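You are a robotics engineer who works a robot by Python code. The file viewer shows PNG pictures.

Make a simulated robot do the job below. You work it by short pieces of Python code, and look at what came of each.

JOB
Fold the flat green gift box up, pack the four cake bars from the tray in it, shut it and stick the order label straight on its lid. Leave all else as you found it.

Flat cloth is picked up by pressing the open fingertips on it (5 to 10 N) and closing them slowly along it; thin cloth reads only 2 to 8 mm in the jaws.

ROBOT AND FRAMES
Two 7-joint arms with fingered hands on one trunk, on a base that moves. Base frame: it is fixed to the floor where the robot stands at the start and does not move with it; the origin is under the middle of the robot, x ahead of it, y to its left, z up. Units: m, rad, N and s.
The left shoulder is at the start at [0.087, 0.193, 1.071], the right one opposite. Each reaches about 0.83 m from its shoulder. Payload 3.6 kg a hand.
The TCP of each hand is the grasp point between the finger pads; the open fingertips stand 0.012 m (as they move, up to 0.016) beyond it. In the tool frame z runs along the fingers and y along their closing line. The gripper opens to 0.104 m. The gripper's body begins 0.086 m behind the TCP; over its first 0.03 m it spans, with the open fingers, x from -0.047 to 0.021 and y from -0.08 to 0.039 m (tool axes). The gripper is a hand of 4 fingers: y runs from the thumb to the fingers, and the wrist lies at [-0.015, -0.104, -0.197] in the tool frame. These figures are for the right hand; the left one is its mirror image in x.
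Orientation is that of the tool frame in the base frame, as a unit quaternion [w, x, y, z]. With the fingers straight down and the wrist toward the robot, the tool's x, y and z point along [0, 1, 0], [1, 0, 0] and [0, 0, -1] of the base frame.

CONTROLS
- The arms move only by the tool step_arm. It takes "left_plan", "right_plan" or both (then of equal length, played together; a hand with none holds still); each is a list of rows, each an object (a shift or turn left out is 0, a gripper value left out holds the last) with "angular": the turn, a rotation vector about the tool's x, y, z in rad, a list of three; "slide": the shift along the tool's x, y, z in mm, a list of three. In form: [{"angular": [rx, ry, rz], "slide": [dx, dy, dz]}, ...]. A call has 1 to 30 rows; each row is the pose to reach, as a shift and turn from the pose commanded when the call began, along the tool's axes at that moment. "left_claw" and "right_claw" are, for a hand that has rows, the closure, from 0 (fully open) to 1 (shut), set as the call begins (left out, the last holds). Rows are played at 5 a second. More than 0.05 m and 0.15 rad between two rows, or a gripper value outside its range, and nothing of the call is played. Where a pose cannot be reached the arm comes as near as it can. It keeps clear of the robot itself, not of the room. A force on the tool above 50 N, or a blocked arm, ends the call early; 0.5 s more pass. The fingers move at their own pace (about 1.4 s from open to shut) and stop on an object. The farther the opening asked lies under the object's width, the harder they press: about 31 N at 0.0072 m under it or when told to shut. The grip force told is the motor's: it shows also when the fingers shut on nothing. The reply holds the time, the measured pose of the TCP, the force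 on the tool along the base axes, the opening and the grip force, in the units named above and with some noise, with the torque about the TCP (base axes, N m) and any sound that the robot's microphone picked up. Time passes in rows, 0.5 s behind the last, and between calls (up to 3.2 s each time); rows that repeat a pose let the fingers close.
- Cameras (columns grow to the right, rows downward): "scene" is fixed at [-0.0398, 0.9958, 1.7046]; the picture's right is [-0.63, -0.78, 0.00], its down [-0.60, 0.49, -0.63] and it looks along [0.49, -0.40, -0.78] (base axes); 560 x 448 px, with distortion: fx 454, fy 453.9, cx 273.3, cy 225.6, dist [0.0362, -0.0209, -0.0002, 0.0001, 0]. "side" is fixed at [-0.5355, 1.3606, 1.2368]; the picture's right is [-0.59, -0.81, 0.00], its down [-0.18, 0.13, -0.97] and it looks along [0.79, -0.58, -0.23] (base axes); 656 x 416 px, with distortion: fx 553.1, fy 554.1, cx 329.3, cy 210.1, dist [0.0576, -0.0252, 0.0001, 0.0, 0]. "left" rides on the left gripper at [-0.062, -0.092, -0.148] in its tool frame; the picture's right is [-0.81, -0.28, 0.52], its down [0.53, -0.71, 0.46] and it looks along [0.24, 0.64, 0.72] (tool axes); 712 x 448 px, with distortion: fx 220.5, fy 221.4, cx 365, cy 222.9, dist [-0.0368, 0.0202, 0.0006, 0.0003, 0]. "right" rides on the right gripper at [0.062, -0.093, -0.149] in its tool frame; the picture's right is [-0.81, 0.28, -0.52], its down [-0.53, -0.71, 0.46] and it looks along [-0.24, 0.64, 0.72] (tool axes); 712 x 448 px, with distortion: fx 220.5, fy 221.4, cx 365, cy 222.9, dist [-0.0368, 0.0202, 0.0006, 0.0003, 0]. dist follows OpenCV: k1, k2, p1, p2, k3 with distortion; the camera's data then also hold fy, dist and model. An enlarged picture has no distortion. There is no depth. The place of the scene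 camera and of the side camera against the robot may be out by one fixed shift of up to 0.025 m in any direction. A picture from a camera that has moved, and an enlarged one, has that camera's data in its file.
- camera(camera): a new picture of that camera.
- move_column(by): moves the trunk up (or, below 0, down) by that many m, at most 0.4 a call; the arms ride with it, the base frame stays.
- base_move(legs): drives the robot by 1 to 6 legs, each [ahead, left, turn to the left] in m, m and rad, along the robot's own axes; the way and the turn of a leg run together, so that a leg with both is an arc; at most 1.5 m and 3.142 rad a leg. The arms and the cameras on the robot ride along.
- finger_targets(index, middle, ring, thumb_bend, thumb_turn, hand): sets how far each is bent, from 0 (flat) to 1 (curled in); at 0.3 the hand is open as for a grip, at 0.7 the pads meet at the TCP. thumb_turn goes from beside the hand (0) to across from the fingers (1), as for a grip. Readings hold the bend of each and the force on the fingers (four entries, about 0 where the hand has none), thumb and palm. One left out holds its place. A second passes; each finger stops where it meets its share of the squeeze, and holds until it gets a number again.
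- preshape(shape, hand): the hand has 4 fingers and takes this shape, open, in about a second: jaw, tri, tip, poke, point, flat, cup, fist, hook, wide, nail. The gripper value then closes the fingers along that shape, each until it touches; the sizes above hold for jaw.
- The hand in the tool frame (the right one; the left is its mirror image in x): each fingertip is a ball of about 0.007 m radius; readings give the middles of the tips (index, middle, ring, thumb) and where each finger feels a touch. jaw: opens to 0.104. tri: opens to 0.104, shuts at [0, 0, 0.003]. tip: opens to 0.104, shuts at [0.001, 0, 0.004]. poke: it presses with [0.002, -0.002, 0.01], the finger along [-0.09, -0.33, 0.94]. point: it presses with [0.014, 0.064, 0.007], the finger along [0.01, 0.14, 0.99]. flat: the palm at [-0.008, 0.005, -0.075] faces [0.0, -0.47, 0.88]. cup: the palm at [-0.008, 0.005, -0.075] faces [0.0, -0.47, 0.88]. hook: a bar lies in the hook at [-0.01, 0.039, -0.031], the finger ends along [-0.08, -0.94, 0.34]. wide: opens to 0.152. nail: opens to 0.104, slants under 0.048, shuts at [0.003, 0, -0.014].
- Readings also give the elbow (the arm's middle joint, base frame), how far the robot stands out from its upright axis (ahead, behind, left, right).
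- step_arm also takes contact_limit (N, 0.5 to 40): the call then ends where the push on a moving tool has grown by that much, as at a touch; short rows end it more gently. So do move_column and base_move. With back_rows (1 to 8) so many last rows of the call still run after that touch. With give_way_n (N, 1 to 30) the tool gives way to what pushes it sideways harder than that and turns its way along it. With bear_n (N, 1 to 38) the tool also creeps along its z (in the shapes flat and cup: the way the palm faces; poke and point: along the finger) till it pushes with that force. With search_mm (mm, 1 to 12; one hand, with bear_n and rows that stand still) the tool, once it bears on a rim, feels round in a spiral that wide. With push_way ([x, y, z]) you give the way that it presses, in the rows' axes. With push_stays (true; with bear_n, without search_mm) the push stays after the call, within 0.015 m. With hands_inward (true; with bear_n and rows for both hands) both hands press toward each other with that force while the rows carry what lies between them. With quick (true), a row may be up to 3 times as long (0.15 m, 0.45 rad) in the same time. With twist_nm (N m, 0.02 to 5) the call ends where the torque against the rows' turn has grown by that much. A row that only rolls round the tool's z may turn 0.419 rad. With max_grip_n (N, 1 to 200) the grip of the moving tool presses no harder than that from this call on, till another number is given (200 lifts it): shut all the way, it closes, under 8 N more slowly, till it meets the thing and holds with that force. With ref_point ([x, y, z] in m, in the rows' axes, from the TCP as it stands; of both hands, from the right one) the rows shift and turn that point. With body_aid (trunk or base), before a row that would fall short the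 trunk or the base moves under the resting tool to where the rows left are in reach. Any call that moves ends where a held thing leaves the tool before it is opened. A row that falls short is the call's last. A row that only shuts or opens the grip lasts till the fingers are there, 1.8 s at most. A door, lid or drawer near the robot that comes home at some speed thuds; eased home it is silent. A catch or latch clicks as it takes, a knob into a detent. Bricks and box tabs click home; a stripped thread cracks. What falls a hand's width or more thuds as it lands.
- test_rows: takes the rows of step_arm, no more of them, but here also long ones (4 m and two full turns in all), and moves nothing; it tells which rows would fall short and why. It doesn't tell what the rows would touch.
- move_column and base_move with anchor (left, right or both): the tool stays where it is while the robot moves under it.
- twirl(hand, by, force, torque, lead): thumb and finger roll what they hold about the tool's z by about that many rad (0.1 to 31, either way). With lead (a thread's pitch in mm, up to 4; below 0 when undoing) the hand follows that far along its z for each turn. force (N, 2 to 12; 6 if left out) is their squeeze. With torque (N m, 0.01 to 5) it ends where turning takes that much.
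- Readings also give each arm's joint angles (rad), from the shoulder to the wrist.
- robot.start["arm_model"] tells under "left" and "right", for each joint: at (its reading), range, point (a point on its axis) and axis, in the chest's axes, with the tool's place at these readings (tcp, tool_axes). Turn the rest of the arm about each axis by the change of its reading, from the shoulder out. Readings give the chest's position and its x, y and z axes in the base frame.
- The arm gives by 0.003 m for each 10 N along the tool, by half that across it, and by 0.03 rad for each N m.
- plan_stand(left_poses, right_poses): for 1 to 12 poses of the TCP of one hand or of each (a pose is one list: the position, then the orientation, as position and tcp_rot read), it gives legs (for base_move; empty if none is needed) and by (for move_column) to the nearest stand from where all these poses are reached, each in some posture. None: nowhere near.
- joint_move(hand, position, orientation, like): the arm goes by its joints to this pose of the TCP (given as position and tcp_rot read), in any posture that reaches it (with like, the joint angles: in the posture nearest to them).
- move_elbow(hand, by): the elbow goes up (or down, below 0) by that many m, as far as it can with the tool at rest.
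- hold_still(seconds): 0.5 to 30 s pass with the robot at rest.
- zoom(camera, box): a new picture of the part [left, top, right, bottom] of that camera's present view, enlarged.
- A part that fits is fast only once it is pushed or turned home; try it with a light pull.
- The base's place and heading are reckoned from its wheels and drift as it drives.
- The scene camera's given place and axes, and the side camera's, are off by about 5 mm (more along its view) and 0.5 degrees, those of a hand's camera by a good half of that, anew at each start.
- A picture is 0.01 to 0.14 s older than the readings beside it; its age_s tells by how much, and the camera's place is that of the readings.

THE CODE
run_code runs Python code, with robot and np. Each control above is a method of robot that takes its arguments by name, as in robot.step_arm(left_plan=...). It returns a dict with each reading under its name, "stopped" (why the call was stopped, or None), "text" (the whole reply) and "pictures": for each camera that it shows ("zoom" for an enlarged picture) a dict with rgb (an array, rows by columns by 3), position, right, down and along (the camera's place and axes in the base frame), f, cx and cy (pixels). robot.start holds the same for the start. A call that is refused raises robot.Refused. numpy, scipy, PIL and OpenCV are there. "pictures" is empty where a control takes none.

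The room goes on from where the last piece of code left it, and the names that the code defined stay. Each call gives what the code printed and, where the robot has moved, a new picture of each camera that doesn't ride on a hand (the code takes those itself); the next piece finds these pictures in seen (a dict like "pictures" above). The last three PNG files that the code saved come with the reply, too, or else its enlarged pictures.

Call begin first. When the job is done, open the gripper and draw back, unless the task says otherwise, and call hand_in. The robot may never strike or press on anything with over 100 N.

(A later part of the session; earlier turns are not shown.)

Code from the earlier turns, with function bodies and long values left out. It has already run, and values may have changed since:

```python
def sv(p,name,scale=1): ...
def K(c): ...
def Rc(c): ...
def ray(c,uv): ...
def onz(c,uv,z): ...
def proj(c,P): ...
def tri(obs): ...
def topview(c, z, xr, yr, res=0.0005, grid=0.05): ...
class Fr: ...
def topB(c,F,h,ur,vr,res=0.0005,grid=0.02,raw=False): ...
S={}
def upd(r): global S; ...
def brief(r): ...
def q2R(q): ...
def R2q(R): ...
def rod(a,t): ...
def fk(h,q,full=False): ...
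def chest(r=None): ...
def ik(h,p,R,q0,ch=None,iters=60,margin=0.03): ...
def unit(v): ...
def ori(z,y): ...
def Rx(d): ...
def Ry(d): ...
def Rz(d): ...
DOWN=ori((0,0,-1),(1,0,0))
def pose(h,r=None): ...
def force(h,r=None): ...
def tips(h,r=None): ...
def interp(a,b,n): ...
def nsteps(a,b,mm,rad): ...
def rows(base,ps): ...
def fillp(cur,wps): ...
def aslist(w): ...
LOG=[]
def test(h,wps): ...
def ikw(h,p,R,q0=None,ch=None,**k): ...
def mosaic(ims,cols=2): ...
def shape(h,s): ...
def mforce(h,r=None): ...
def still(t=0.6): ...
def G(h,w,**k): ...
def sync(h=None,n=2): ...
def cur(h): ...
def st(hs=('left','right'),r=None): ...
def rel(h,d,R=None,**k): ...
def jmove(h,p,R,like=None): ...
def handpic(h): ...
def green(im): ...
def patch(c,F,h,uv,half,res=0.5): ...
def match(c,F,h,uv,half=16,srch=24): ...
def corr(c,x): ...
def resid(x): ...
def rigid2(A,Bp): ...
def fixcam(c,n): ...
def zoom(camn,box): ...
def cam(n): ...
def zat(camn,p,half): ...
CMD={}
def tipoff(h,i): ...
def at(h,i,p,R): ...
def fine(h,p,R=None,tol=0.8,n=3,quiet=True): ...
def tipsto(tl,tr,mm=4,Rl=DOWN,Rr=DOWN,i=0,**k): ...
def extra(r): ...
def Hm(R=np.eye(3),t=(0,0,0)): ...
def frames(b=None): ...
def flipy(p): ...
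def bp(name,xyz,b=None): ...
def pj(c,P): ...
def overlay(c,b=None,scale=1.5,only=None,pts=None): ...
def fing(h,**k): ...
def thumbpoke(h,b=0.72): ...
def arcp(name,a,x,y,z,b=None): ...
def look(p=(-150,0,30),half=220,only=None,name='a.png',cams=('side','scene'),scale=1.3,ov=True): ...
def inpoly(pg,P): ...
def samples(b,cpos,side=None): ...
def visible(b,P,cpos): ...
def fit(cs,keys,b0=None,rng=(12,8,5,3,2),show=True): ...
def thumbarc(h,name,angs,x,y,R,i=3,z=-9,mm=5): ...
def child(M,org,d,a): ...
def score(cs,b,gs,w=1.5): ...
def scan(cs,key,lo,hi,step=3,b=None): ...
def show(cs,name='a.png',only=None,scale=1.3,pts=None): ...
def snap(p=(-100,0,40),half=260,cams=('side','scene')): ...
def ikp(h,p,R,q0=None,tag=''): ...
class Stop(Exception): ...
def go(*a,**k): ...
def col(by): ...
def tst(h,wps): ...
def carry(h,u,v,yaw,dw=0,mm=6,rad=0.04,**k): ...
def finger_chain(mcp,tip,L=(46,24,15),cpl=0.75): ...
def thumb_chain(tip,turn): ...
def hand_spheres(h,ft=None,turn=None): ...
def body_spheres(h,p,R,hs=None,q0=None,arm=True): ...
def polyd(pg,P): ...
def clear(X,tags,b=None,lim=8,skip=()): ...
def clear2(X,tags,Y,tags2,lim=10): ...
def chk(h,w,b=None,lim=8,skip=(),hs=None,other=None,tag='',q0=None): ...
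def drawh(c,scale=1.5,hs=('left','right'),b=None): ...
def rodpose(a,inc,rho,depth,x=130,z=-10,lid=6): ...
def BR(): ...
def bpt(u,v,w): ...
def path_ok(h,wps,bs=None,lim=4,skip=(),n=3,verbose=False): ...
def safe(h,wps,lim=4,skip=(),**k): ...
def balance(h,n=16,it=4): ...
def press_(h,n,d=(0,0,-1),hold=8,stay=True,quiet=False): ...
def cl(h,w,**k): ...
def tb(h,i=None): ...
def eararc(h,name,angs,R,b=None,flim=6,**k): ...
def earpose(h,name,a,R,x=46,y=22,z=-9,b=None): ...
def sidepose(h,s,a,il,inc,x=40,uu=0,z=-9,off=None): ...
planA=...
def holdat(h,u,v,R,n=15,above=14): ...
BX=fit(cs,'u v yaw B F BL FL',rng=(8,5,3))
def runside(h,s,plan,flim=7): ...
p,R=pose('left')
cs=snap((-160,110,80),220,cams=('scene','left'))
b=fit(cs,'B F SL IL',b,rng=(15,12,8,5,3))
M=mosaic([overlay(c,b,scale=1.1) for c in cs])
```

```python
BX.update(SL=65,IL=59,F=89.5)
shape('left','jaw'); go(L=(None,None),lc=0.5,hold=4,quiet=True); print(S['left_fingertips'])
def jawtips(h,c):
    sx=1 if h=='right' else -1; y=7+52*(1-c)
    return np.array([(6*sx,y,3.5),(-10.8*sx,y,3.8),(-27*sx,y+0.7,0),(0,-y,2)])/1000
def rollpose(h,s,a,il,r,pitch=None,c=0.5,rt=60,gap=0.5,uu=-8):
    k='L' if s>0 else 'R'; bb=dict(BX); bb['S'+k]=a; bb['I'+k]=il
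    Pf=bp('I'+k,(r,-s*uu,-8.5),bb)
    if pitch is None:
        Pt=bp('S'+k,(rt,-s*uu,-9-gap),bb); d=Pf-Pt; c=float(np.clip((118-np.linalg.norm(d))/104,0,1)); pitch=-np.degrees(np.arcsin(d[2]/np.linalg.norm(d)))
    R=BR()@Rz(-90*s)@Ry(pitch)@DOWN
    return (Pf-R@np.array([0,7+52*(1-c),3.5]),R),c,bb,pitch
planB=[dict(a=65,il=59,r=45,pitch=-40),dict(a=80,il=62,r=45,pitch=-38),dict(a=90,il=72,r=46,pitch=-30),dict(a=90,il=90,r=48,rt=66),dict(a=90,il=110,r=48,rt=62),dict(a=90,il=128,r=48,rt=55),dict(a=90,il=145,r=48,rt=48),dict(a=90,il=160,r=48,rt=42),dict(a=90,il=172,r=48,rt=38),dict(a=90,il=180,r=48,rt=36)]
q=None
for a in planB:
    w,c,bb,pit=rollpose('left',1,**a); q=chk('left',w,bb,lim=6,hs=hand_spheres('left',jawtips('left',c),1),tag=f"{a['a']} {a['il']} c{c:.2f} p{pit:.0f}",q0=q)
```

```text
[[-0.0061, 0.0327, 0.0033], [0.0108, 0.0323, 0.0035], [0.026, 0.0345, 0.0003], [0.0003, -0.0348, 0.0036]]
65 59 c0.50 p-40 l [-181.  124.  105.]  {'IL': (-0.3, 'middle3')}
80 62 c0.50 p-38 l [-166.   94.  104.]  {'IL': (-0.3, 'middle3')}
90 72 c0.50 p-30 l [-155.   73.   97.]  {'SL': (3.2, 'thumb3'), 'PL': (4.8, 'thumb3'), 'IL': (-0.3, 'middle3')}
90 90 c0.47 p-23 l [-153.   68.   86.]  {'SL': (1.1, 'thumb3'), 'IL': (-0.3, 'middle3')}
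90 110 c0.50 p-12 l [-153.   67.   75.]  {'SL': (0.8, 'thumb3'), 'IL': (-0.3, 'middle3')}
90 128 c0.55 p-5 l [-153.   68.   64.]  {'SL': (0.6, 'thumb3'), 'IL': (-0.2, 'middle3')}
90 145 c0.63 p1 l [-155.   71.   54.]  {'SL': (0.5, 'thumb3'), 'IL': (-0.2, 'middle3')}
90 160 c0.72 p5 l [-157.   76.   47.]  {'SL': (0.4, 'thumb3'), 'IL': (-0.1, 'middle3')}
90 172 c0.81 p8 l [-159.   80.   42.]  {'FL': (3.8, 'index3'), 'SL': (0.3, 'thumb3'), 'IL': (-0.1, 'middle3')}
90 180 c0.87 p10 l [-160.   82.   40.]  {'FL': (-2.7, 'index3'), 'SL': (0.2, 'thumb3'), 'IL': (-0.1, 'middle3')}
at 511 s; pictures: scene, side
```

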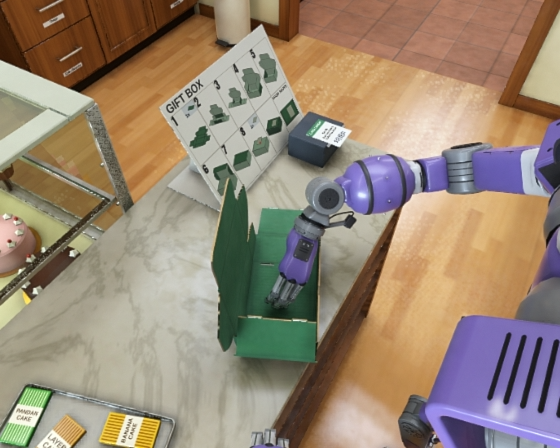

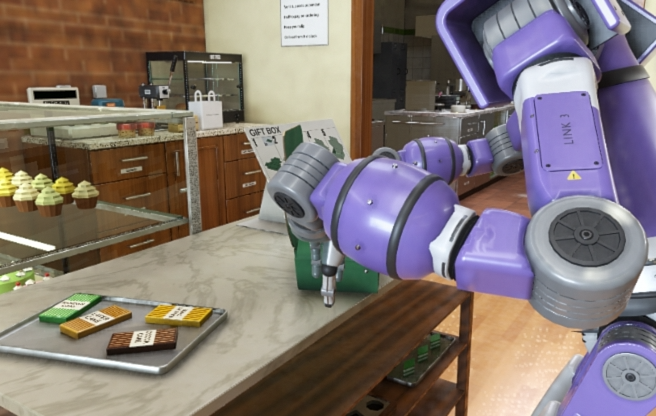

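```python
def runroll(h,s,plan,flim=12):
    o='left' if h=='right' else 'right'
    for a in plan:
        w,c,bb,pit=rollpose(h,s,**a); cl(h,w,mm=5,rad=0.05,hold=2,c=c)
        print(a['a'],a['il'],'mid',tb(h,1),'th',tb(h,3),force(h).round(1),S[h+'_finger forces'],S[o+'_finger forces'][0],S[o+'_finger forces'][4])
        if sum(S[h+'_finger forces'][:3])>flim or np.linalg.norm(mforce(h))>flim: raise Stop('force')
w0=rollpose('left',1,**planB[0])[0]
safe('left',[(w0[0]+BR()@[0,45,20],w0[1]),(w0[0]+BR()@[0,12,8],w0[1])],mm=12,rad=0.08,lim=3,quiet=True)
runroll('left',1,planB[:7])
cs=snap((-150,70,60),150,cams=('scene','left','side','right')); b=dict(BX,SL=88,IL=145); b=fit(cs,'B SL IL',b,rng=(10,8,5,3)); M=mosaic([overlay(c,b,scale=1.1) for c in cs]); sv(M,'a.png')
```

```text
65 59 mid [  2.5 129.4 122.1] th [ -8.  180.4  78.5] [-0.4 -0.2 -1.3] [0.1, 0.1, 0.1, 0.0, 0.0, 0.0] 7.4 7.8
80 62 mid [  2.7  95.6 122.7] th [ -7.9 148.4  81.3] [0.6 0.4 0.7] [0.4, 0.2, 0.0, 0.0, 0.0, 0.1] 7.5 7.7
90 72 mid [  2.7  69.8 109.3] th [ -7.9 127.8  75.7] [-1.   1.3  1. ] [0.1, 0.9, 0.0, 0.1, 0.0, 0.1] 7.3 7.7
90 90 mid [ 2.6 60.9 97.6] th [ -7.8 127.3  69.2] [-0.5 -0.8  1.4] [0.0, 1.2, 0.0, 0.0, 0.1, 0.1] 7.4 7.9
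90 110 mid [ 3.5 58.9 78. ] th [ -6.5 124.7  66.1] [ 0.3 -0.3  2.2] [0.1, 1.8, 0.0, 0.0, 0.0, 0.0] 7.5 7.6
90 128 mid [ 3.1 62.8 62.6] th [ -8.  123.7  57.7] [0.8 0.2 2.6] [0.3, 1.5, 0.0, 0.0, 0.0, 0.0] 7.7 7.0
90 145 mid [ 3.  70.3 50.4] th [ -7.2 119.4  53.2] [-0.2  0.2  2.3] [1.9, 0.7, 0.4, 0.0, 3.2, 0.1] 7.7 7.2
fit B=87.3(0.1) SL=94.5(0.6) IL=140.6(0.4) n [61, 125, 67, 84] med 1.23
at 525 s; pictures: scene, side, a.png
```

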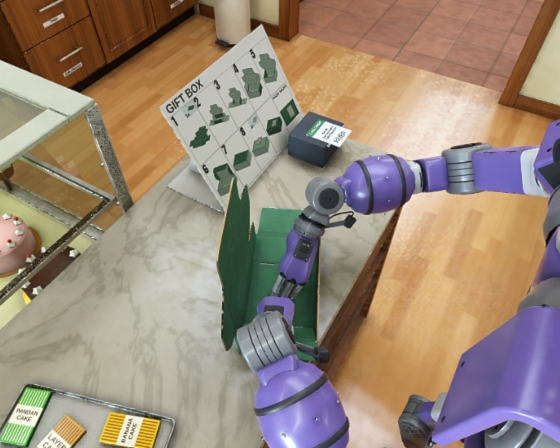

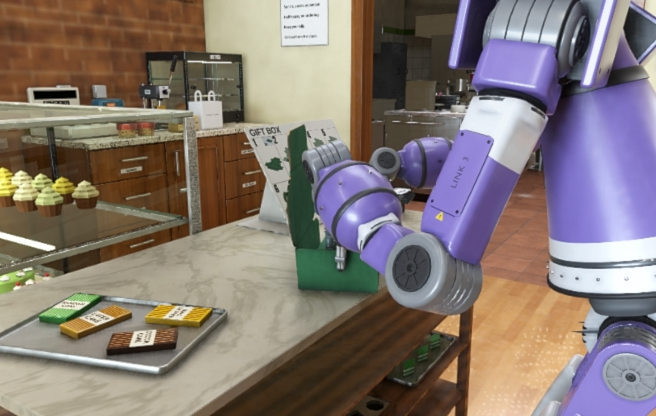

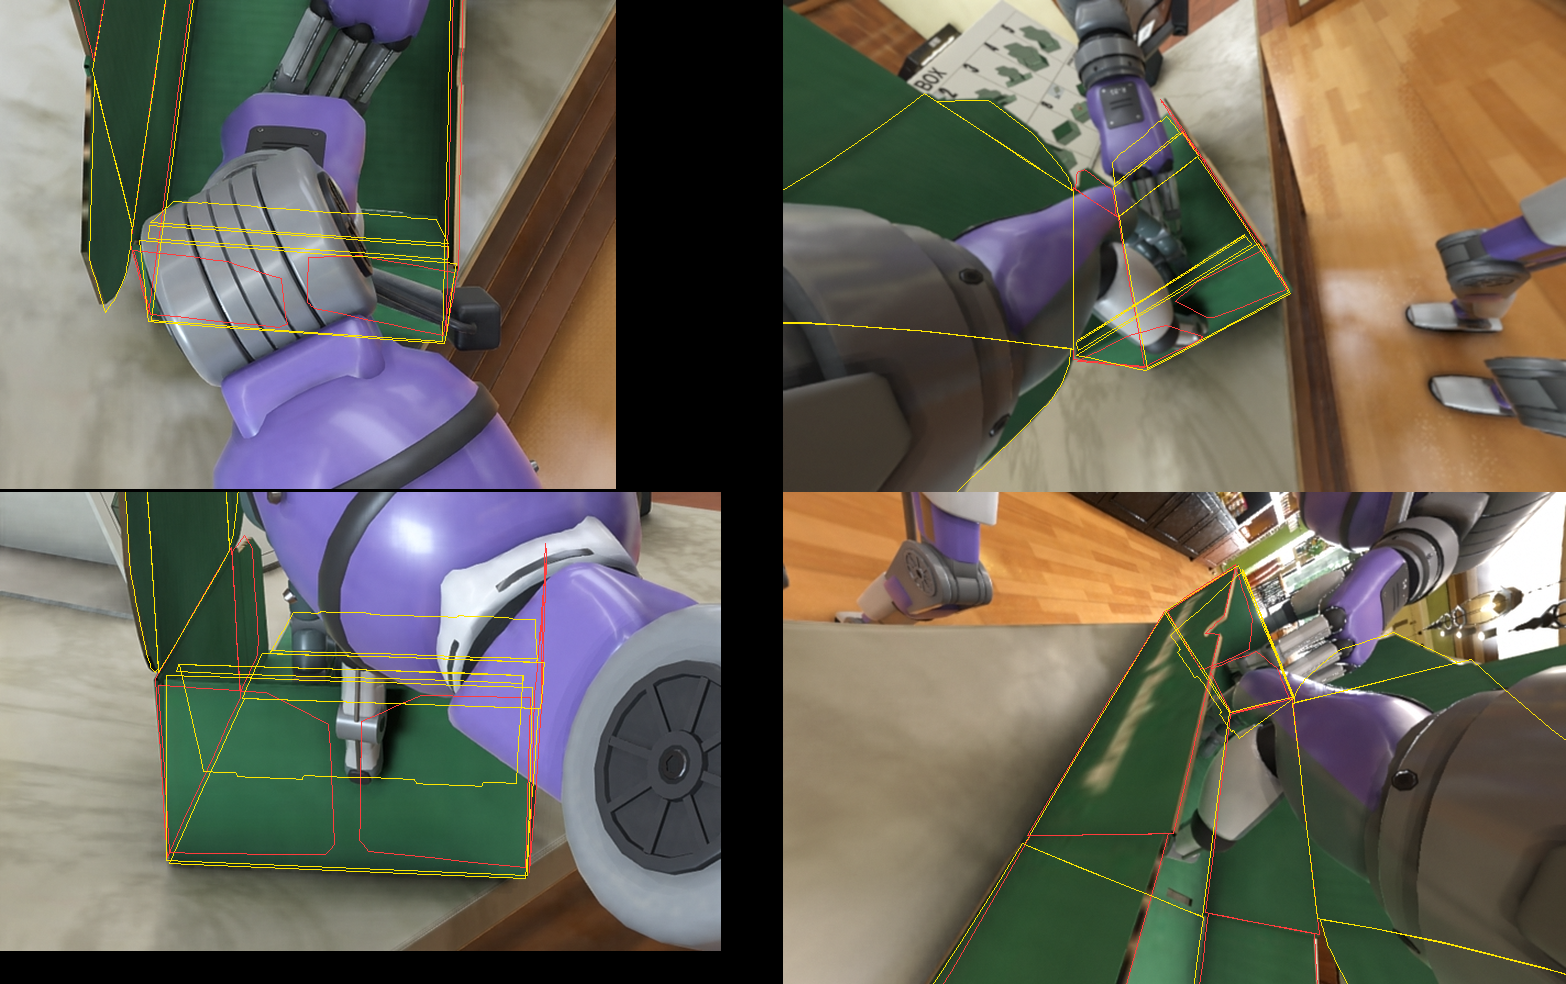

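```python
runroll('left',1,[dict(a,gap=1.5) for a in planB[7:]],flim=16)
print(S['text'])
```

```text
90 160 mid [ 2.2 86.2 40.2] th [ -8.4 120.9  45.5] [-1.   1.7  3.2] [1.9, 0.2, 0.1, 0.1, 3.5, 0.1] 7.7 7.1
90 172 mid [ 3.7 88.4 39.2] th [ -7.2 121.1  44.4] [ 0.6 -0.6  7.5] [8.6, 3.1, 1.5, 0.0, 11.0, 0.0] 7.9 7.1
90 180 mid [ 3.6 88.8 38.5] th [ -7.6 121.3  44.9] [ 1.4 -4.9 14.3] [18.7, 9.5, 2.5, 0.1, 22.6, 0.0] 7.4 7.9
Traceback (most recent call last):
  File "code69", line 2, in <module>
    runroll('left',1,[dict(a,gap=1.5) for a in planB[7:]],flim=16)
    ~~~~~~~^^^^^^^^^^^^^^^^^^^^^^^^^^^^^^^^^^^^^^^^^^^^^^^^^^^^^^^
  File "code68", line 7, in runroll
    if sum(S[h+'_finger forces'][:3])>flim or np.linalg.norm(mforce(h))>flim: raise Stop('force')
                                                                              ^^^^^^^^^^^^^^^^^^^
Stop: force
at 528 s; pictures: scene, side
```

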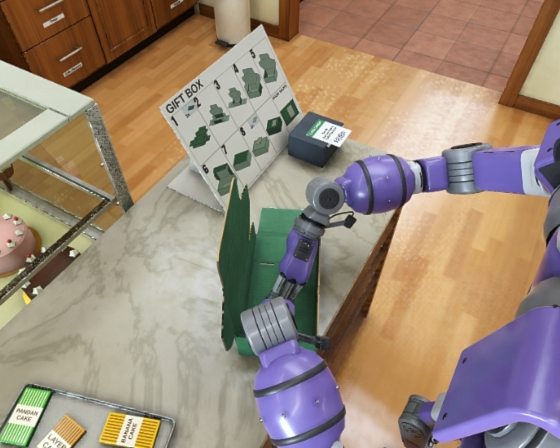

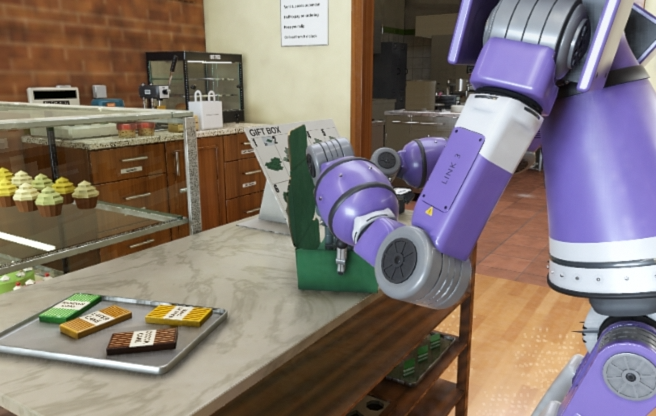

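```python
print(LOG[-1][-300:]); print(S.get('left_touch'),S['left_opening'],S['left_gripper_force'])
p,R=cur('left'); go(L=(p+[0,0,4.5],R),lc=0.77,hold=3); print(tb('left'))
cs=[zat('scene',bpt(0,95,20),110),zat('right',bpt(-30,95,30),90),zat('left',bpt(-20,100,50),90),zat('side',bpt(0,110,50),110)]
M=mosaic([overlay(c,only=[],scale=1.1) for c in cs]); sv(M,'a.png')
```

```text
nk travel left (down, up): [-0.499, 0.037]
robot x, y, heading: [-0.0746, 0.5596, 0.354]
stands out: [0.479, 0.26, 0.361, 0.434]
chest position: [-0.0647, 0.5664, 1.2822]
chest axes: [[0.9052, 0.3325, -0.2645], [-0.3447, 0.9387, 0.0005], [0.2484, 0.0907, 0.9644]]
stops so far: 1, the hardest at 54 N
[[-0.0057, 0.0135, 0.0055], [0.0145, 0.0153, 0.0095], [0.0281, 0.0124, 0.0018], [0.0005, -0.0097, 0.0018]] 0.0193 23.7
L p[-160.7   80.5   42.9] z[-0.08  0.16 -0.98] y[ 0.44 -0.88 -0.18] F[ 2.2 -3.6  5.2] op 25.2 g 6.9 ff[4.4, 1.2, 0.7, 0.0, 1.8, 0.0] q[ 0.49  0.36 -0.43  2.01  0.69 -1.61 -0.45]
[[-15.   88.3  34.8]
 [  2.1  87.   35.2]
 [ 19.6  88.2  38.9]
 [ -9.2 123.3  43.6]]
at 530 s; pictures: scene, side, a.png
```

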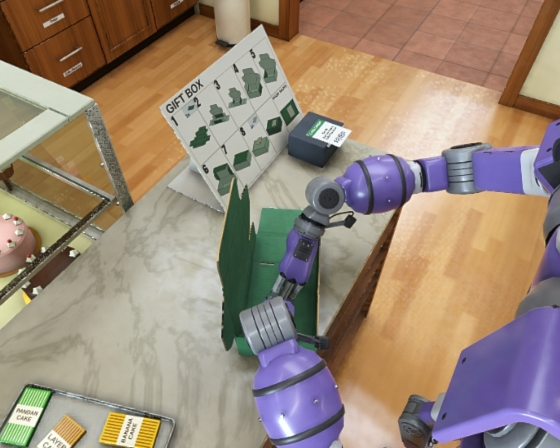

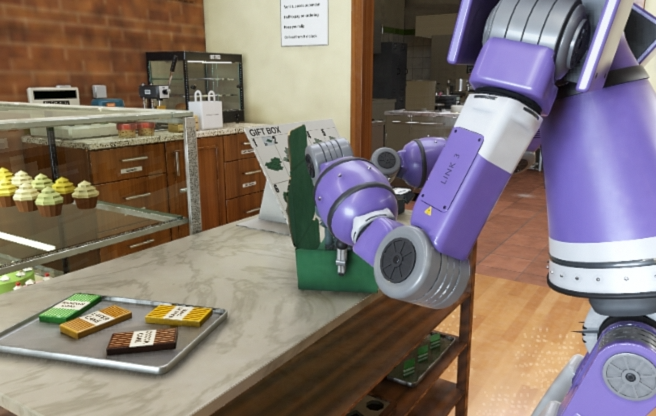

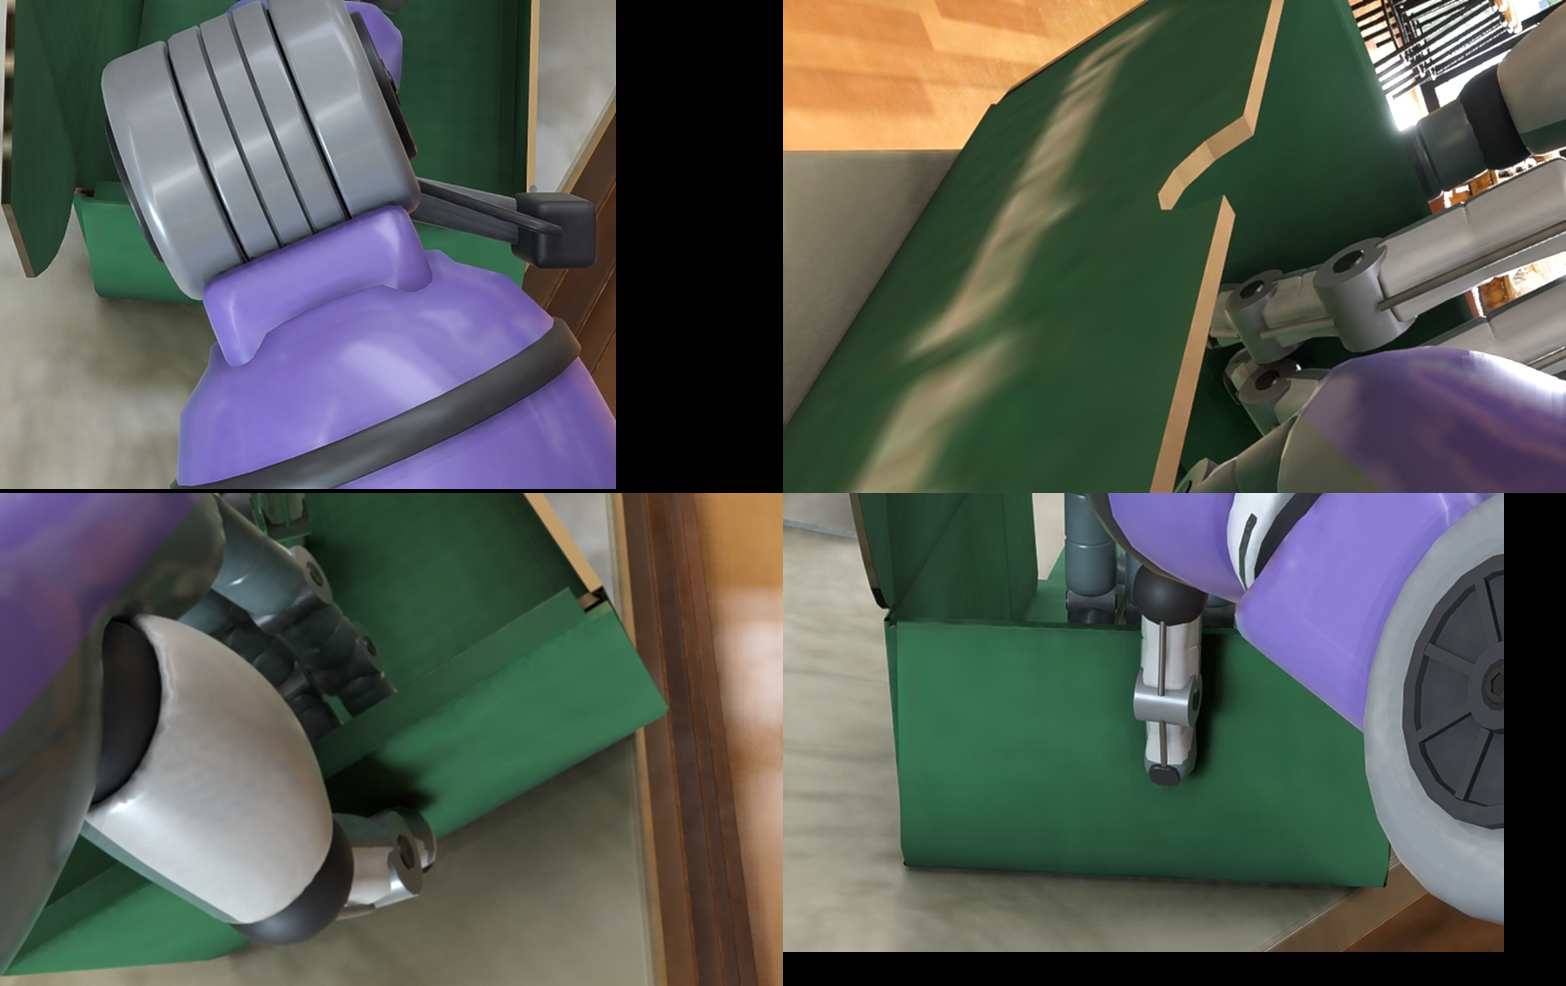

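```python
RJ=BR()@Rz(-90)@Ry(6)@DOWN
go(L=(None,None),lc=0.68,hold=3,quiet=True); print(tb('left').tolist(),S['left_finger forces'])
cl('left',(bpt(-8,104,36),RJ),mm=3,rad=0.03,c=0.66); print(tb('left').tolist(),S['left_finger forces'],mforce('left').round(1))
cl('left',(bpt(-8,104,22),RJ),mm=3,rad=0.03); print(tb('left').tolist(),S['left_finger forces'],mforce('left').round(1))
for g in (8,14,20):
    go(L=(None,None),lc=1,hold=5,max_grip_n=g,quiet=True); print(g,tb('left').tolist(),S['left_finger forces'],mforce('left').round(1),S['left_opening'])
```

```text
[[-15.6, 84.3, 35.0], [2.4, 83.9, 35.5], [19.5, 84.8, 39.7], [-8.8, 126.5, 44.5]] [0.7, 0.2, 0.2, 0.0, 0.0, 0.0]
[[-14.2, 79.3, 29.3], [3.6, 79.1, 30.4], [20.5, 81.4, 33.7], [-8.9, 123.1, 35.8]] [0.6, 0.1, 0.3, 0.0, 0.0, 0.0] [ 0.8 -0.7  0.8]
[[-13.5, 79.1, 15.0], [4.7, 79.9, 15.2], [21.2, 80.8, 19.6], [-7.7, 122.9, 21.0]] [0.8, 1.8, 0.3, 0.0, 0.1, 0.0] [ 0.8 -1.7  1.8]
8 [[-13.3, 80.1, 13.9], [3.8, 80.7, 13.6], [20.9, 81.2, 19.2], [-7.7, 121.1, 19.5]] [4.6, 1.7, 1.5, 0.1, 5.9, 0.0] [ 0.9 -1.6  1.5] 0.0285
14 [[-13.0, 82.3, 15.3], [3.7, 82.8, 16.3], [21.4, 83.0, 19.9], [-5.8, 120.6, 21.2]] [5.7, 2.4, 1.3, 0.0, 10.6, 0.0] [-0.5 -0.5  0.4] 0.0268
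20 [[-14.5, 88.4, 14.1], [3.1, 87.4, 14.5], [19.7, 87.2, 18.1], [-8.5, 120.0, 18.6]] [7.0, 1.8, 1.1, 0.0, 15.3, 0.0] [-1.8  2.8  0.1] 0.0244
at 539 s; pictures: scene, side
```

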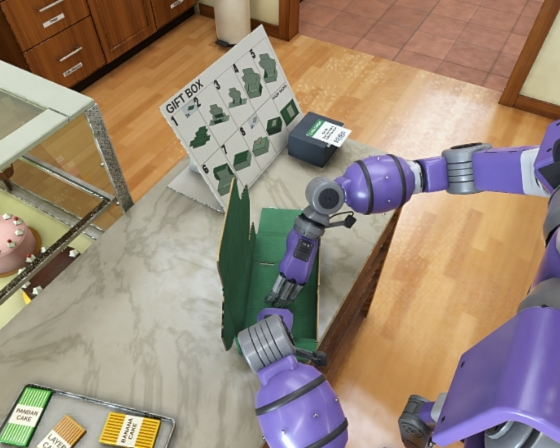

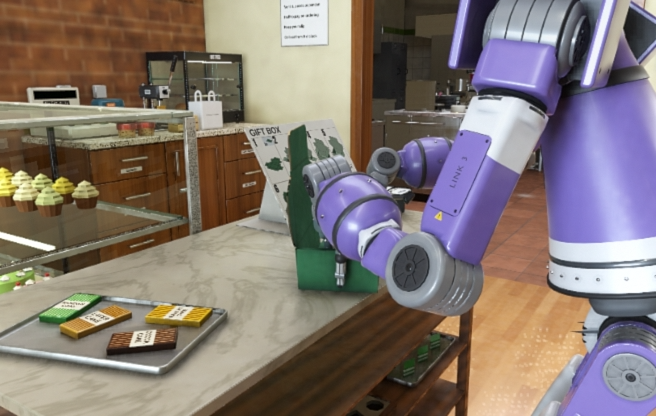

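```python
p,R=cur('left')
go(L=(p+BR()@[0,2.5,0],R),hold=5,quiet=True); print(tb('left').tolist(),S['left_finger forces'],(mforce('left')@BR()).round(1),S['left_opening'])
for g in (25,31):
    go(L=(None,None),lc=1,hold=5,max_grip_n=g,quiet=True); print(g,tb('left').tolist(),S['left_finger forces'],(mforce('left')@BR()).round(1),S['left_opening'])
    if S['left_opening']<0.014: break
```

```text
[[-14.0, 89.8, 14.5], [3.6, 88.4, 15.7], [20.2, 88.7, 18.5], [-7.1, 120.2, 18.1]] [7.1, 2.0, 1.2, 0.0, 14.1, 0.0] [-0.5  3.3  0. ] 0.0235
25 [[-13.2, 96.7, 14.3], [4.2, 95.8, 15.9], [20.3, 95.1, 18.5], [-5.9, 115.5, 18.7]] [8.8, 2.9, 1.4, 0.0, 18.8, 0.1] [-0.3  5.5 -0. ] 0.0151
31 [[-12.7, 97.1, 15.6], [4.0, 95.7, 15.2], [20.5, 96.4, 19.1], [-6.1, 115.0, 19.0]] [11.9, 4.7, 2.6, 0.0, 24.4, 0.1] [ 0.3  5.3 -0.1] 0.0122
at 543 s; pictures: scene, side
```

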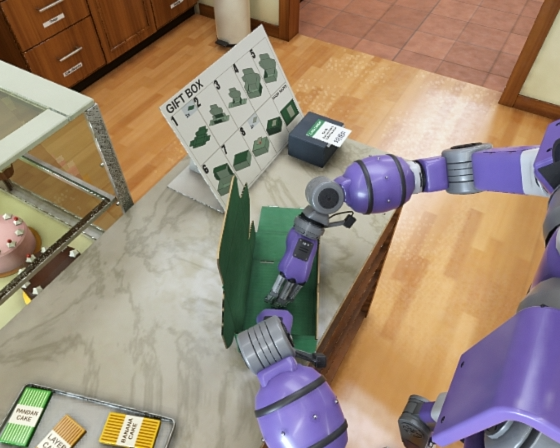

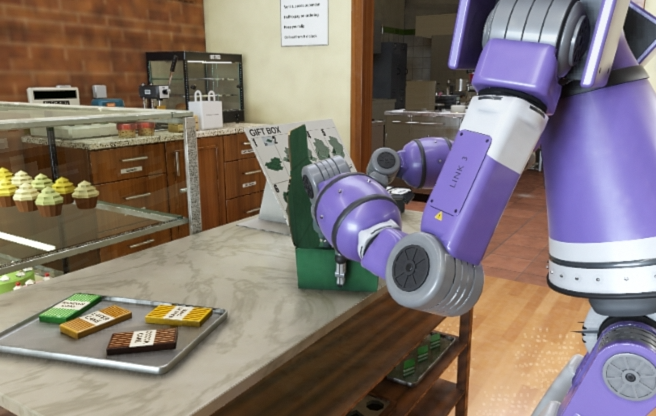

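```python
for t in LOG[-4:]: print([l for l in t.split('\n') if 'click' in l or 'sound' in l or 'hear' in l])
print(LOG[-1])
p,R=cur('left')
go(L=(p+BR()@[0,2,0],R),lc=1,hold=6,quiet=True); print(tb('left').tolist(),S['left_finger forces'],(mforce('left')@BR()).round(1),S['left_opening'])
go(L=(None,None),lc=0.8,hold=5,quiet=True); print(tb('left').tolist(),S['left_finger forces'],(mforce('left')@BR()).round(1),S['left_opening'])
go(L=(None,None),lc=0.68,hold=5,quiet=True); print(tb('left').tolist(),S['left_finger forces'],(mforce('left')@BR()).round(1),S['left_opening'])
```

```text
[]
[]
[]
[]
time: 542.7
left_position: [0.2418, 0.7742, 0.8594]
left_tcp_rot: [-0.048, 0.916, 0.397, -0.021]
left_wrist_force: [-3.5, 3.5, 0.2]
left_mean force: [-3.7, 3.85, -0.1]
left_ft_torque: [-0.02, 0.01, -0.07]
left_opening: 0.0122
left_gripper_force: 30.8
left_shape: jaw
left_bend: [0.67, 0.66, 0.66, 0.69, 1.0]
left_finger forces: [11.9, 4.7, 2.6, 0.0, 24.4, 0.1]
left_fingertips: [[-0.006, 0.0132, 0.0027], [0.0107, 0.0145, 0.003], [0.0272, 0.0133, -0.0008], [0.0005, -0.005, 0.0012]]
left_touch: [[-0.0061, 0.0087, 0.0025], [0.0108, 0.0089, 0.0025], [0.0269, 0.0095, -0.0015], [-0.0004, -0.0008, 0.0013]]
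left_joint angles: [0.414, 0.384, -0.393, 1.974, 0.724, -1.468, -0.536]
left_elbow: [-0.0842, 0.8814, 0.9917]
right_position: [0.357, 0.676, 0.8543]
right_tcp_rot: [0.19, -0.354, 0.911, 0.094]
right_wrist_force: [1.4, -2.6, 14.5]
right_mean force: [0.4, -1.33, 14.2]
right_still pressing with: 15
right_ft_torque: [0.06, 0.06, 0.04]
right_opening: 0.0688
right_gripper_force: 0.5
right_shape: jaw
right_bend: [0.44, 0.43, 0.42, 0.44, 1.0]
right_finger forces: [9.0, 0.0, 0.0, 0.0, 5.2, 0.0]
right_fingertips: [[0.0037, 0.0419, 0.0027], [-0.0113, 0.0432, 0.0041], [-0.0273, 0.0454, 0.0007], [-0.0041, -0.0422, 0.0022]]
right_touch: [[0.008, 0.0449, 0.0106], -, -, [-0.0002, -0.0494, 0.0106]]
right_joint angles: [0.901, 0.625, -0.983, 1.588, 1.464, -0.969, -1.56]
right_elbow: [0.2369, 0.2973, 1.0652]
left joints allow a turn about the tool's z of: [3.316, -1.047]
trunk travel left (down, up): [-0.499, 0.037]
robot x, y, heading: [-0.0746, 0.5596, 0.354]
stands out: [0.48, 0.26, 0.369, 0.433]
chest position: [-0.0657, 0.5681, 1.2816]
chest axes: [[0.9052, 0.3323, -0.265], [-0.3447, 0.9387, -0.0003], [0.2487, 0.0916, 0.9642]]
stops so far: 1, the hardest at 54 N
[[-12.8, 97.3, 15.7], [3.9, 96.0, 15.2], [20.4, 96.7, 19.1], [-6.2, 115.3, 19.0]] [13.0, 5.9, 3.7, 0.0, 23.5, 0.0] [1.6 1.1 0.4] 0.0121
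  >> heard: click, click, click, click
[[-14.0, 93.8, 14.7], [2.7, 94.6, 14.7], [18.5, 92.9, 19.2], [-7.6, 126.1, 19.6]] [0.3, 0.7, 0.0, 0.1, 0.1, 0.0] [ 0.5 -0.2  0.1] 0.0196
[[-13.8, 87.4, 14.0], [3.0, 86.3, 15.3], [18.8, 85.9, 17.9], [-7.2, 134.1, 19.4]] [0.0, 0.1, 0.0, 0.1, 0.0, 0.1] [-0.1 -0.2  0. ] 0.0359
at 548 s; pictures: scene, side
```

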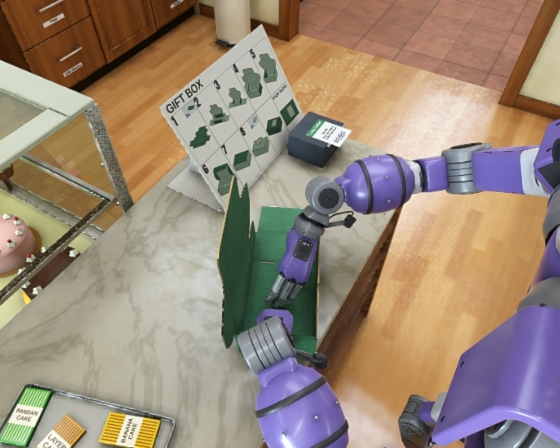

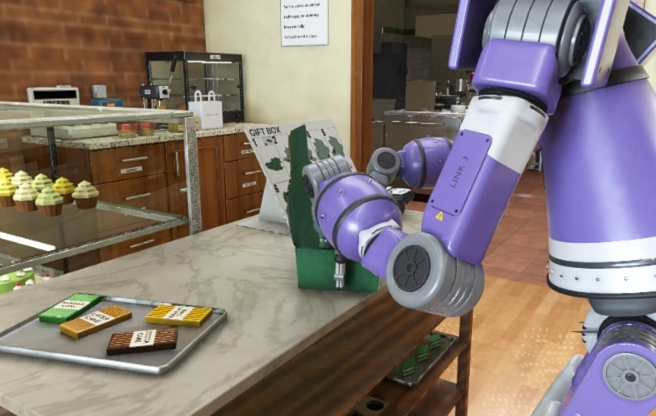

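```python
p,R=cur('left')
go(L=[(p+[0,0,75],R),(p+BR()@[-15,40,110],R),(bpt(-30,290,150),BR()@Rz(-80)@DOWN)],mm=12,quiet=True)
BX.update(SL=90,IL=180,FL=90,BL=90,B=87)
cs=snap((-130,40,50),200,cams=('scene','left','side')); BX=fit(cs,'u v yaw B F SL',rng=(10,8,5,3))
c2=zat('right',bpt(0,100,30),120)
M=mosaic([overlay(c,only=[],scale=1.1) for c in cs+[c2]]); sv(M,'a.png')
```

```text
fit u=-103.0(0.3) v=-16.5(0.3) yaw=26.1(0.1) B=86.7(0.1) F=94.1(0.7) SL=89.4(2.6) n [105, 151, 91] med 0.69
at 553 s; pictures: scene, side, a.png
```

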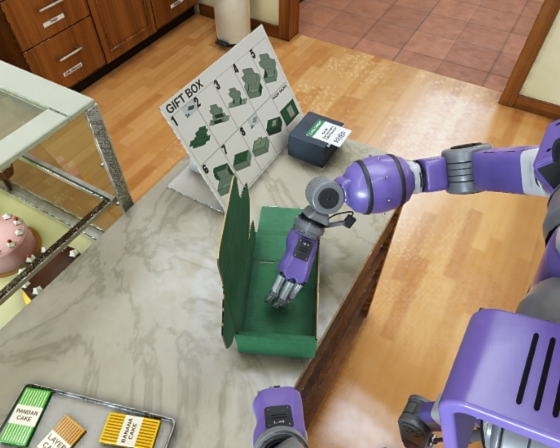

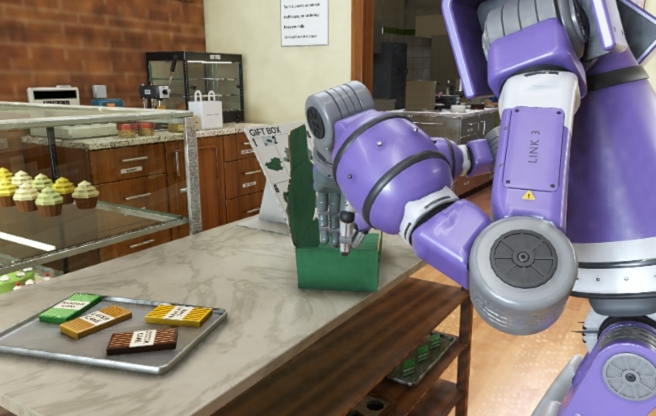

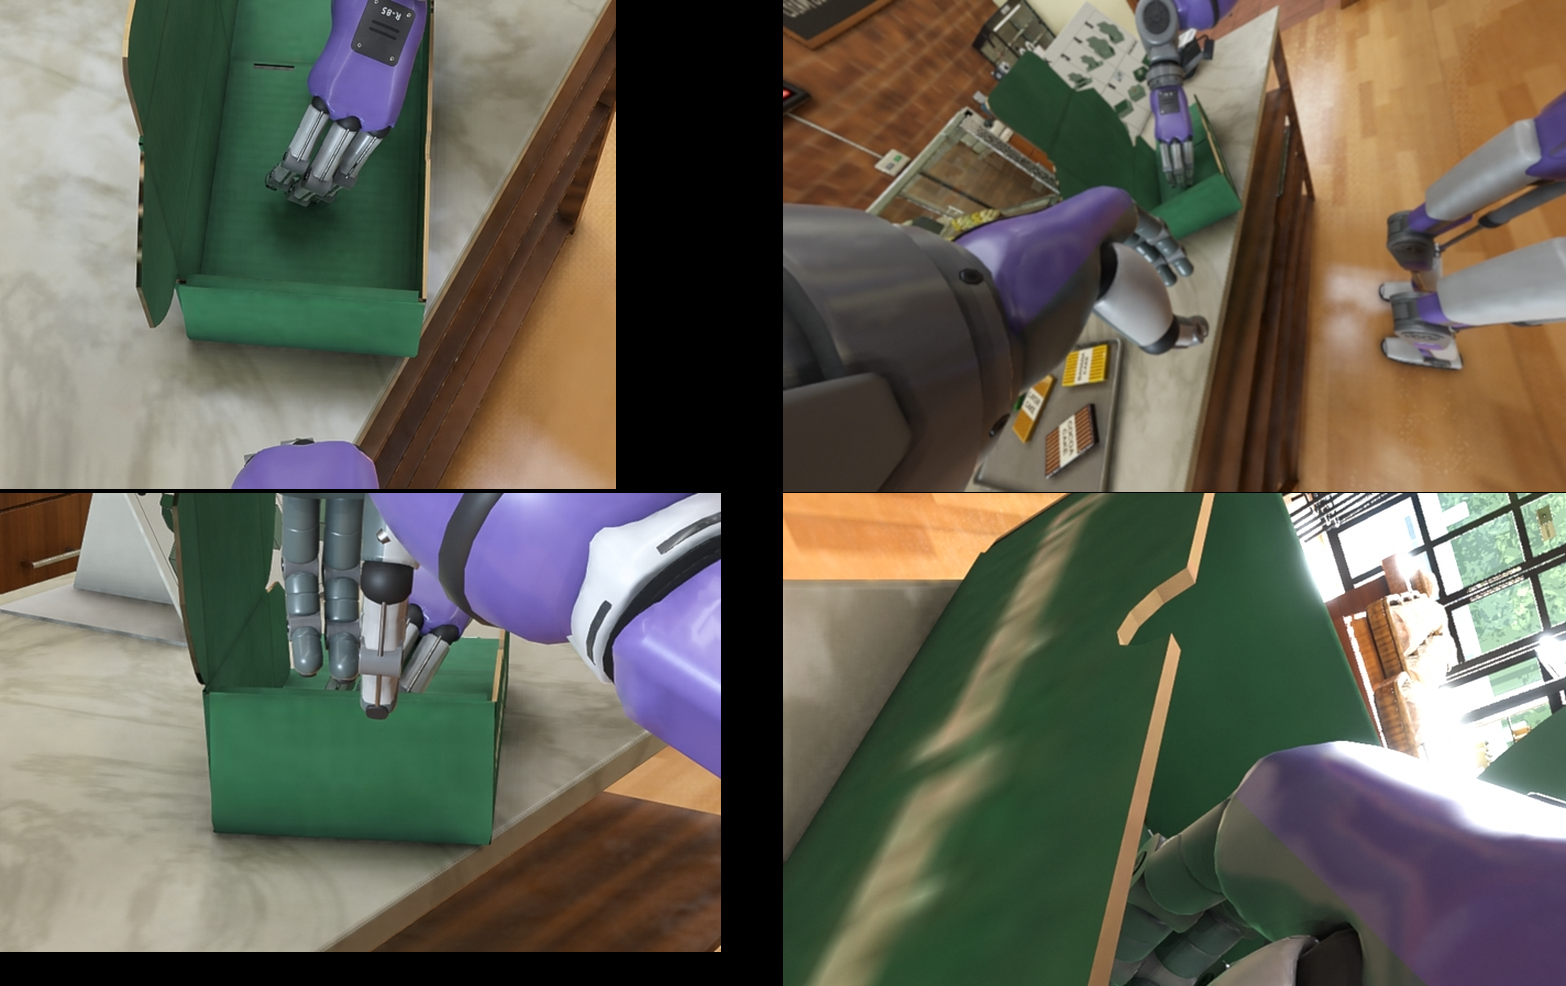

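```python
BX.update(F=90)
p,R=pose('right'); CMD['right']=(p,R)
go(R=(p+[0,0,14],R),mm=6,quiet=True,hold=1); sync('right',1); p,R=cur('right')
safe('right',[(p+BR()@[-8,0,50],R),(p+BR()@[-20,-10,110],R),((-170,-260,150),Rz(60)@DOWN)],mm=15,quiet=True,lim=2)
c2=zat('right',bpt(0,104,10),100); sv(c2,'b.png',1.5)
RJ=BR()@Rz(-90)@DOWN
pw=bpt(-10,110,62)
safe('left',[(pw+[0,0,70],RJ),(pw+[0,0,35],RJ)],mm=15,quiet=True,c=0.6,hold=1); fine('left',pw+[0,0,35],RJ)
go(L=(pw,RJ),mm=8,quiet=True,hold=1); fine('left',pw,RJ)
go(L=(None,None),lc=1,hold=5,max_grip_n=16)
carry('left',-105,2,-27)
cs=snap((-100,-30,60),280,cams=('scene','side','right')); BX=scan(cs,'yaw',-30,-10,1); BX=fit(cs,'u v yaw B F',rng=(12,8,5,3)); show(cs[:2],scale=1.1)
```

```text
!! right off by 6.7 mm 0.011 rad
L p[-161.8   78.6   60.7] z[ 0. -0. -1.] y[ 0.44 -0.9   0.  ] F[-0.1 -0.1 -0.1] op 4.8 g 15.5 ff[8.9, 4.7, 0.6, 0.1, 13.8, 0.1] q[ 0.41  0.46 -0.37  2.09  0.84 -1.43 -0.47]
L p[-64.9 104.2  61.9] z[-0.   -0.01 -1.  ] y[-0.45 -0.89  0.01] F[ 0.4 -0.3  0.2] op 4.2 g 15.5 ff[10.5, 3.5, 0.0, 0.0, 14.2, 0.0] q[ 1.01  0.36 -0.58  1.23  1.3  -1.75 -1.53]
fit u=-85.2(0.2) v=-5.2(0.2) yaw=-18.1(0.0) B=86.7(0.1) F=89.7(0.2) n [258, 157, 203] med 0.60
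at 576 s; pictures: scene, side, b.png, a.png
```

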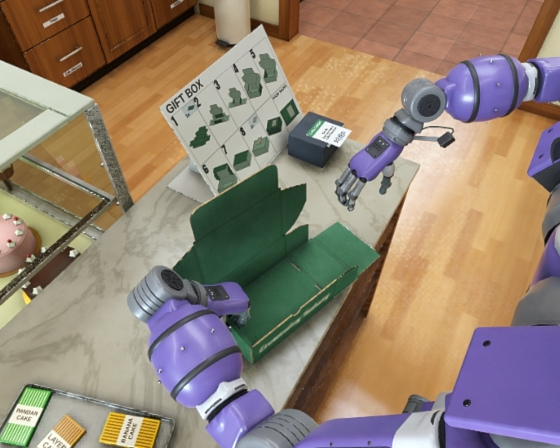

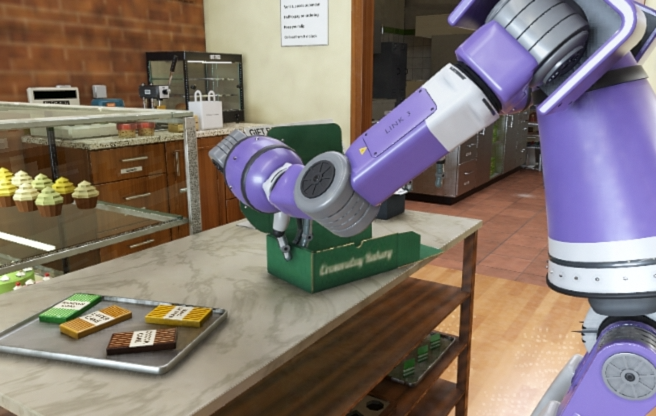

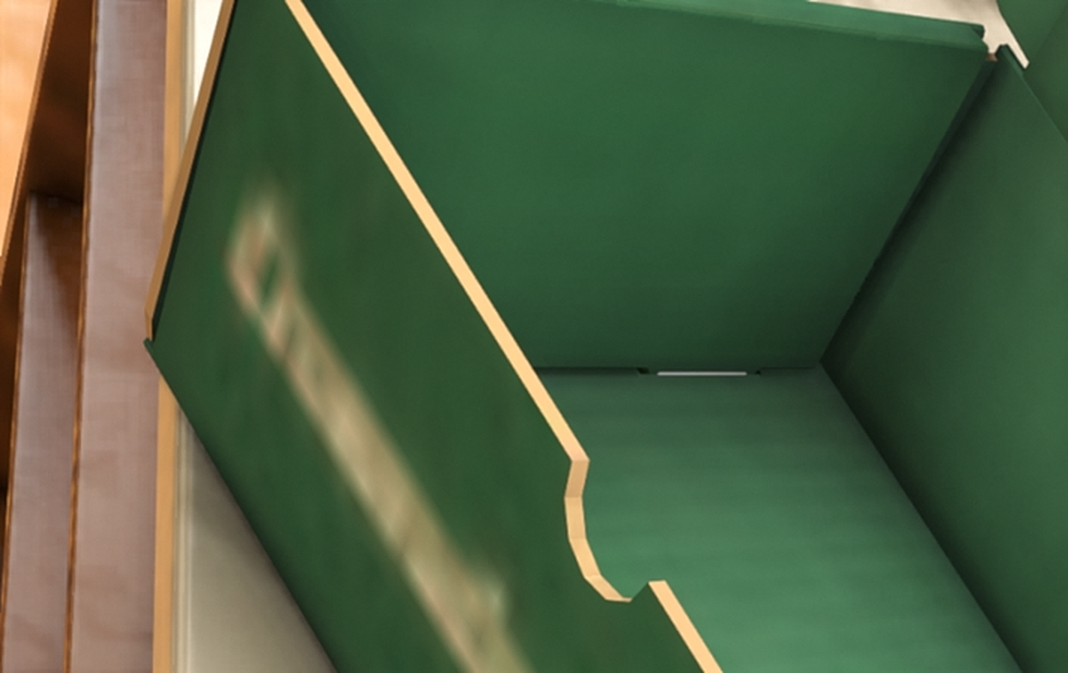

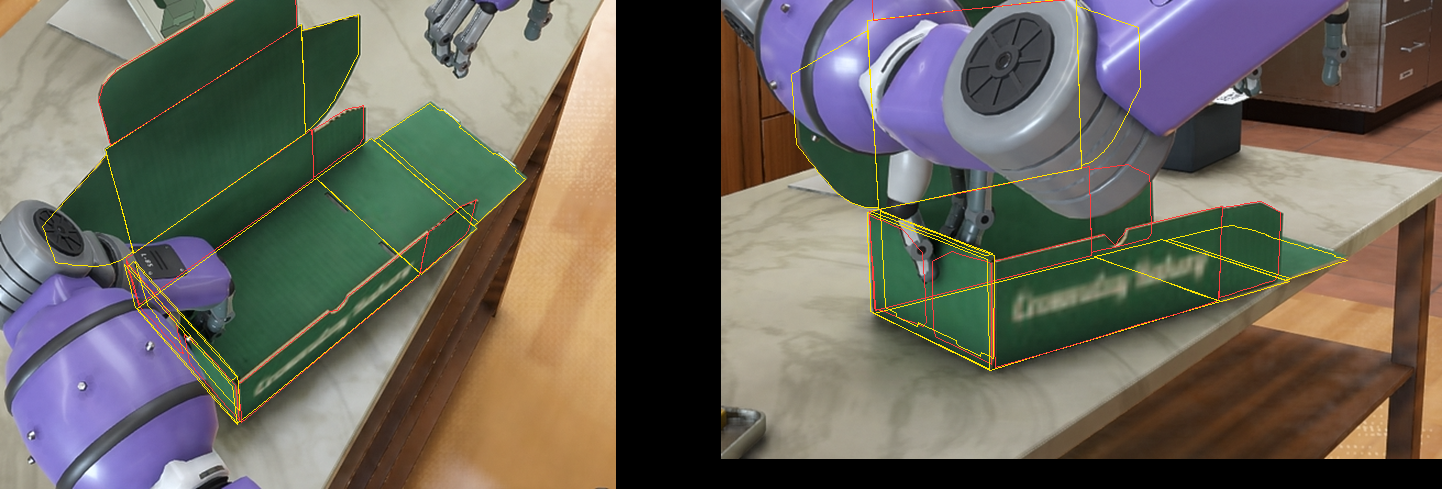

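```python
carry('left',-110,-2,-28,quiet=True)
go(L=(None,None),lc=0.6,hold=4,quiet=True); rel('left',(0,0,45),mm=10,quiet=True)
go(L=(None,None),lc=0.3,hold=3,quiet=True)
cs=snap((-100,-30,60),280,cams=('scene','side','right')); BX=scan(cs,'yaw',-32,-16,1); BX=fit(cs,'u v yaw B F',rng=(12,8,5,3))
for lean in (10,20):
  for yy in (-86,-70):
    R=BR()@Ry(-lean)@Rz(yy)@DOWN
    for v0 in (35,45):
        ph=bpt(0,v0,10)-R@(tipoff('left',0)+tipoff('left',3))/2
        chk('left',(ph,R),lim=15,skip=('floor','counter'),tag=f'{lean} {yy} {v0}')
show(cs[:2],scale=1.0)
```

```text
fit u=-119.0(0.2) v=2.0(0.2) yaw=-33.3(0.0) B=86.8(0.1) F=90.2(0.2) n [273, 200, 246] med 0.64
10 -86 35 l [-97.  30.  14.]  {'FL': (13.3, 'thumb1'), 'IL': (7.9, 'thumb1')}
10 -86 45 l [-92.  39.  14.]  {'FL': (3.3, 'thumb1'), 'BL': (8.6, 'thumb2'), 'SL': (6.9, 'thumb1'), 'PL': (6.9, 'thumb1'), 'IL': (-2.1, 'thumb1')}
10 -70 35 l [-97.  31.  14.]  {'IL': (9.9, 'thumb1')}
10 -70 45 l [-92.  39.  14.]  {'FL': (5.3, 'thumb1'), 'SL': (8.9, 'thumb1'), 'PL': (8.8, 'thumb1'), 'IL': (-0.1, 'thumb1')}
20 -86 35 l [-98.  31.  14.]  {'FL': (13.3, 'thumb1'), 'IL': (7.9, 'thumb1')}
20 -86 45 l [-92.  39.  14.]  {'FL': (3.3, 'thumb1'), 'BL': (10.4, 'thumb2'), 'SL': (6.9, 'thumb1'), 'PL': (7.5, 'thumb1'), 'IL': (-2.1, 'thumb1')}
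20 -70 35 l [-98.  31.  14.]  {'IL': (9.8, 'thumb1')}
20 -70 45 l [-92.  40.  14.]  {'FL': (5.3, 'thumb1'), 'SL': (8.8, 'thumb1'), 'PL': (10.2, 'thumb1'), 'IL': (-0.2, 'thumb1')}
at 583 s; pictures: scene, side, a.png
```

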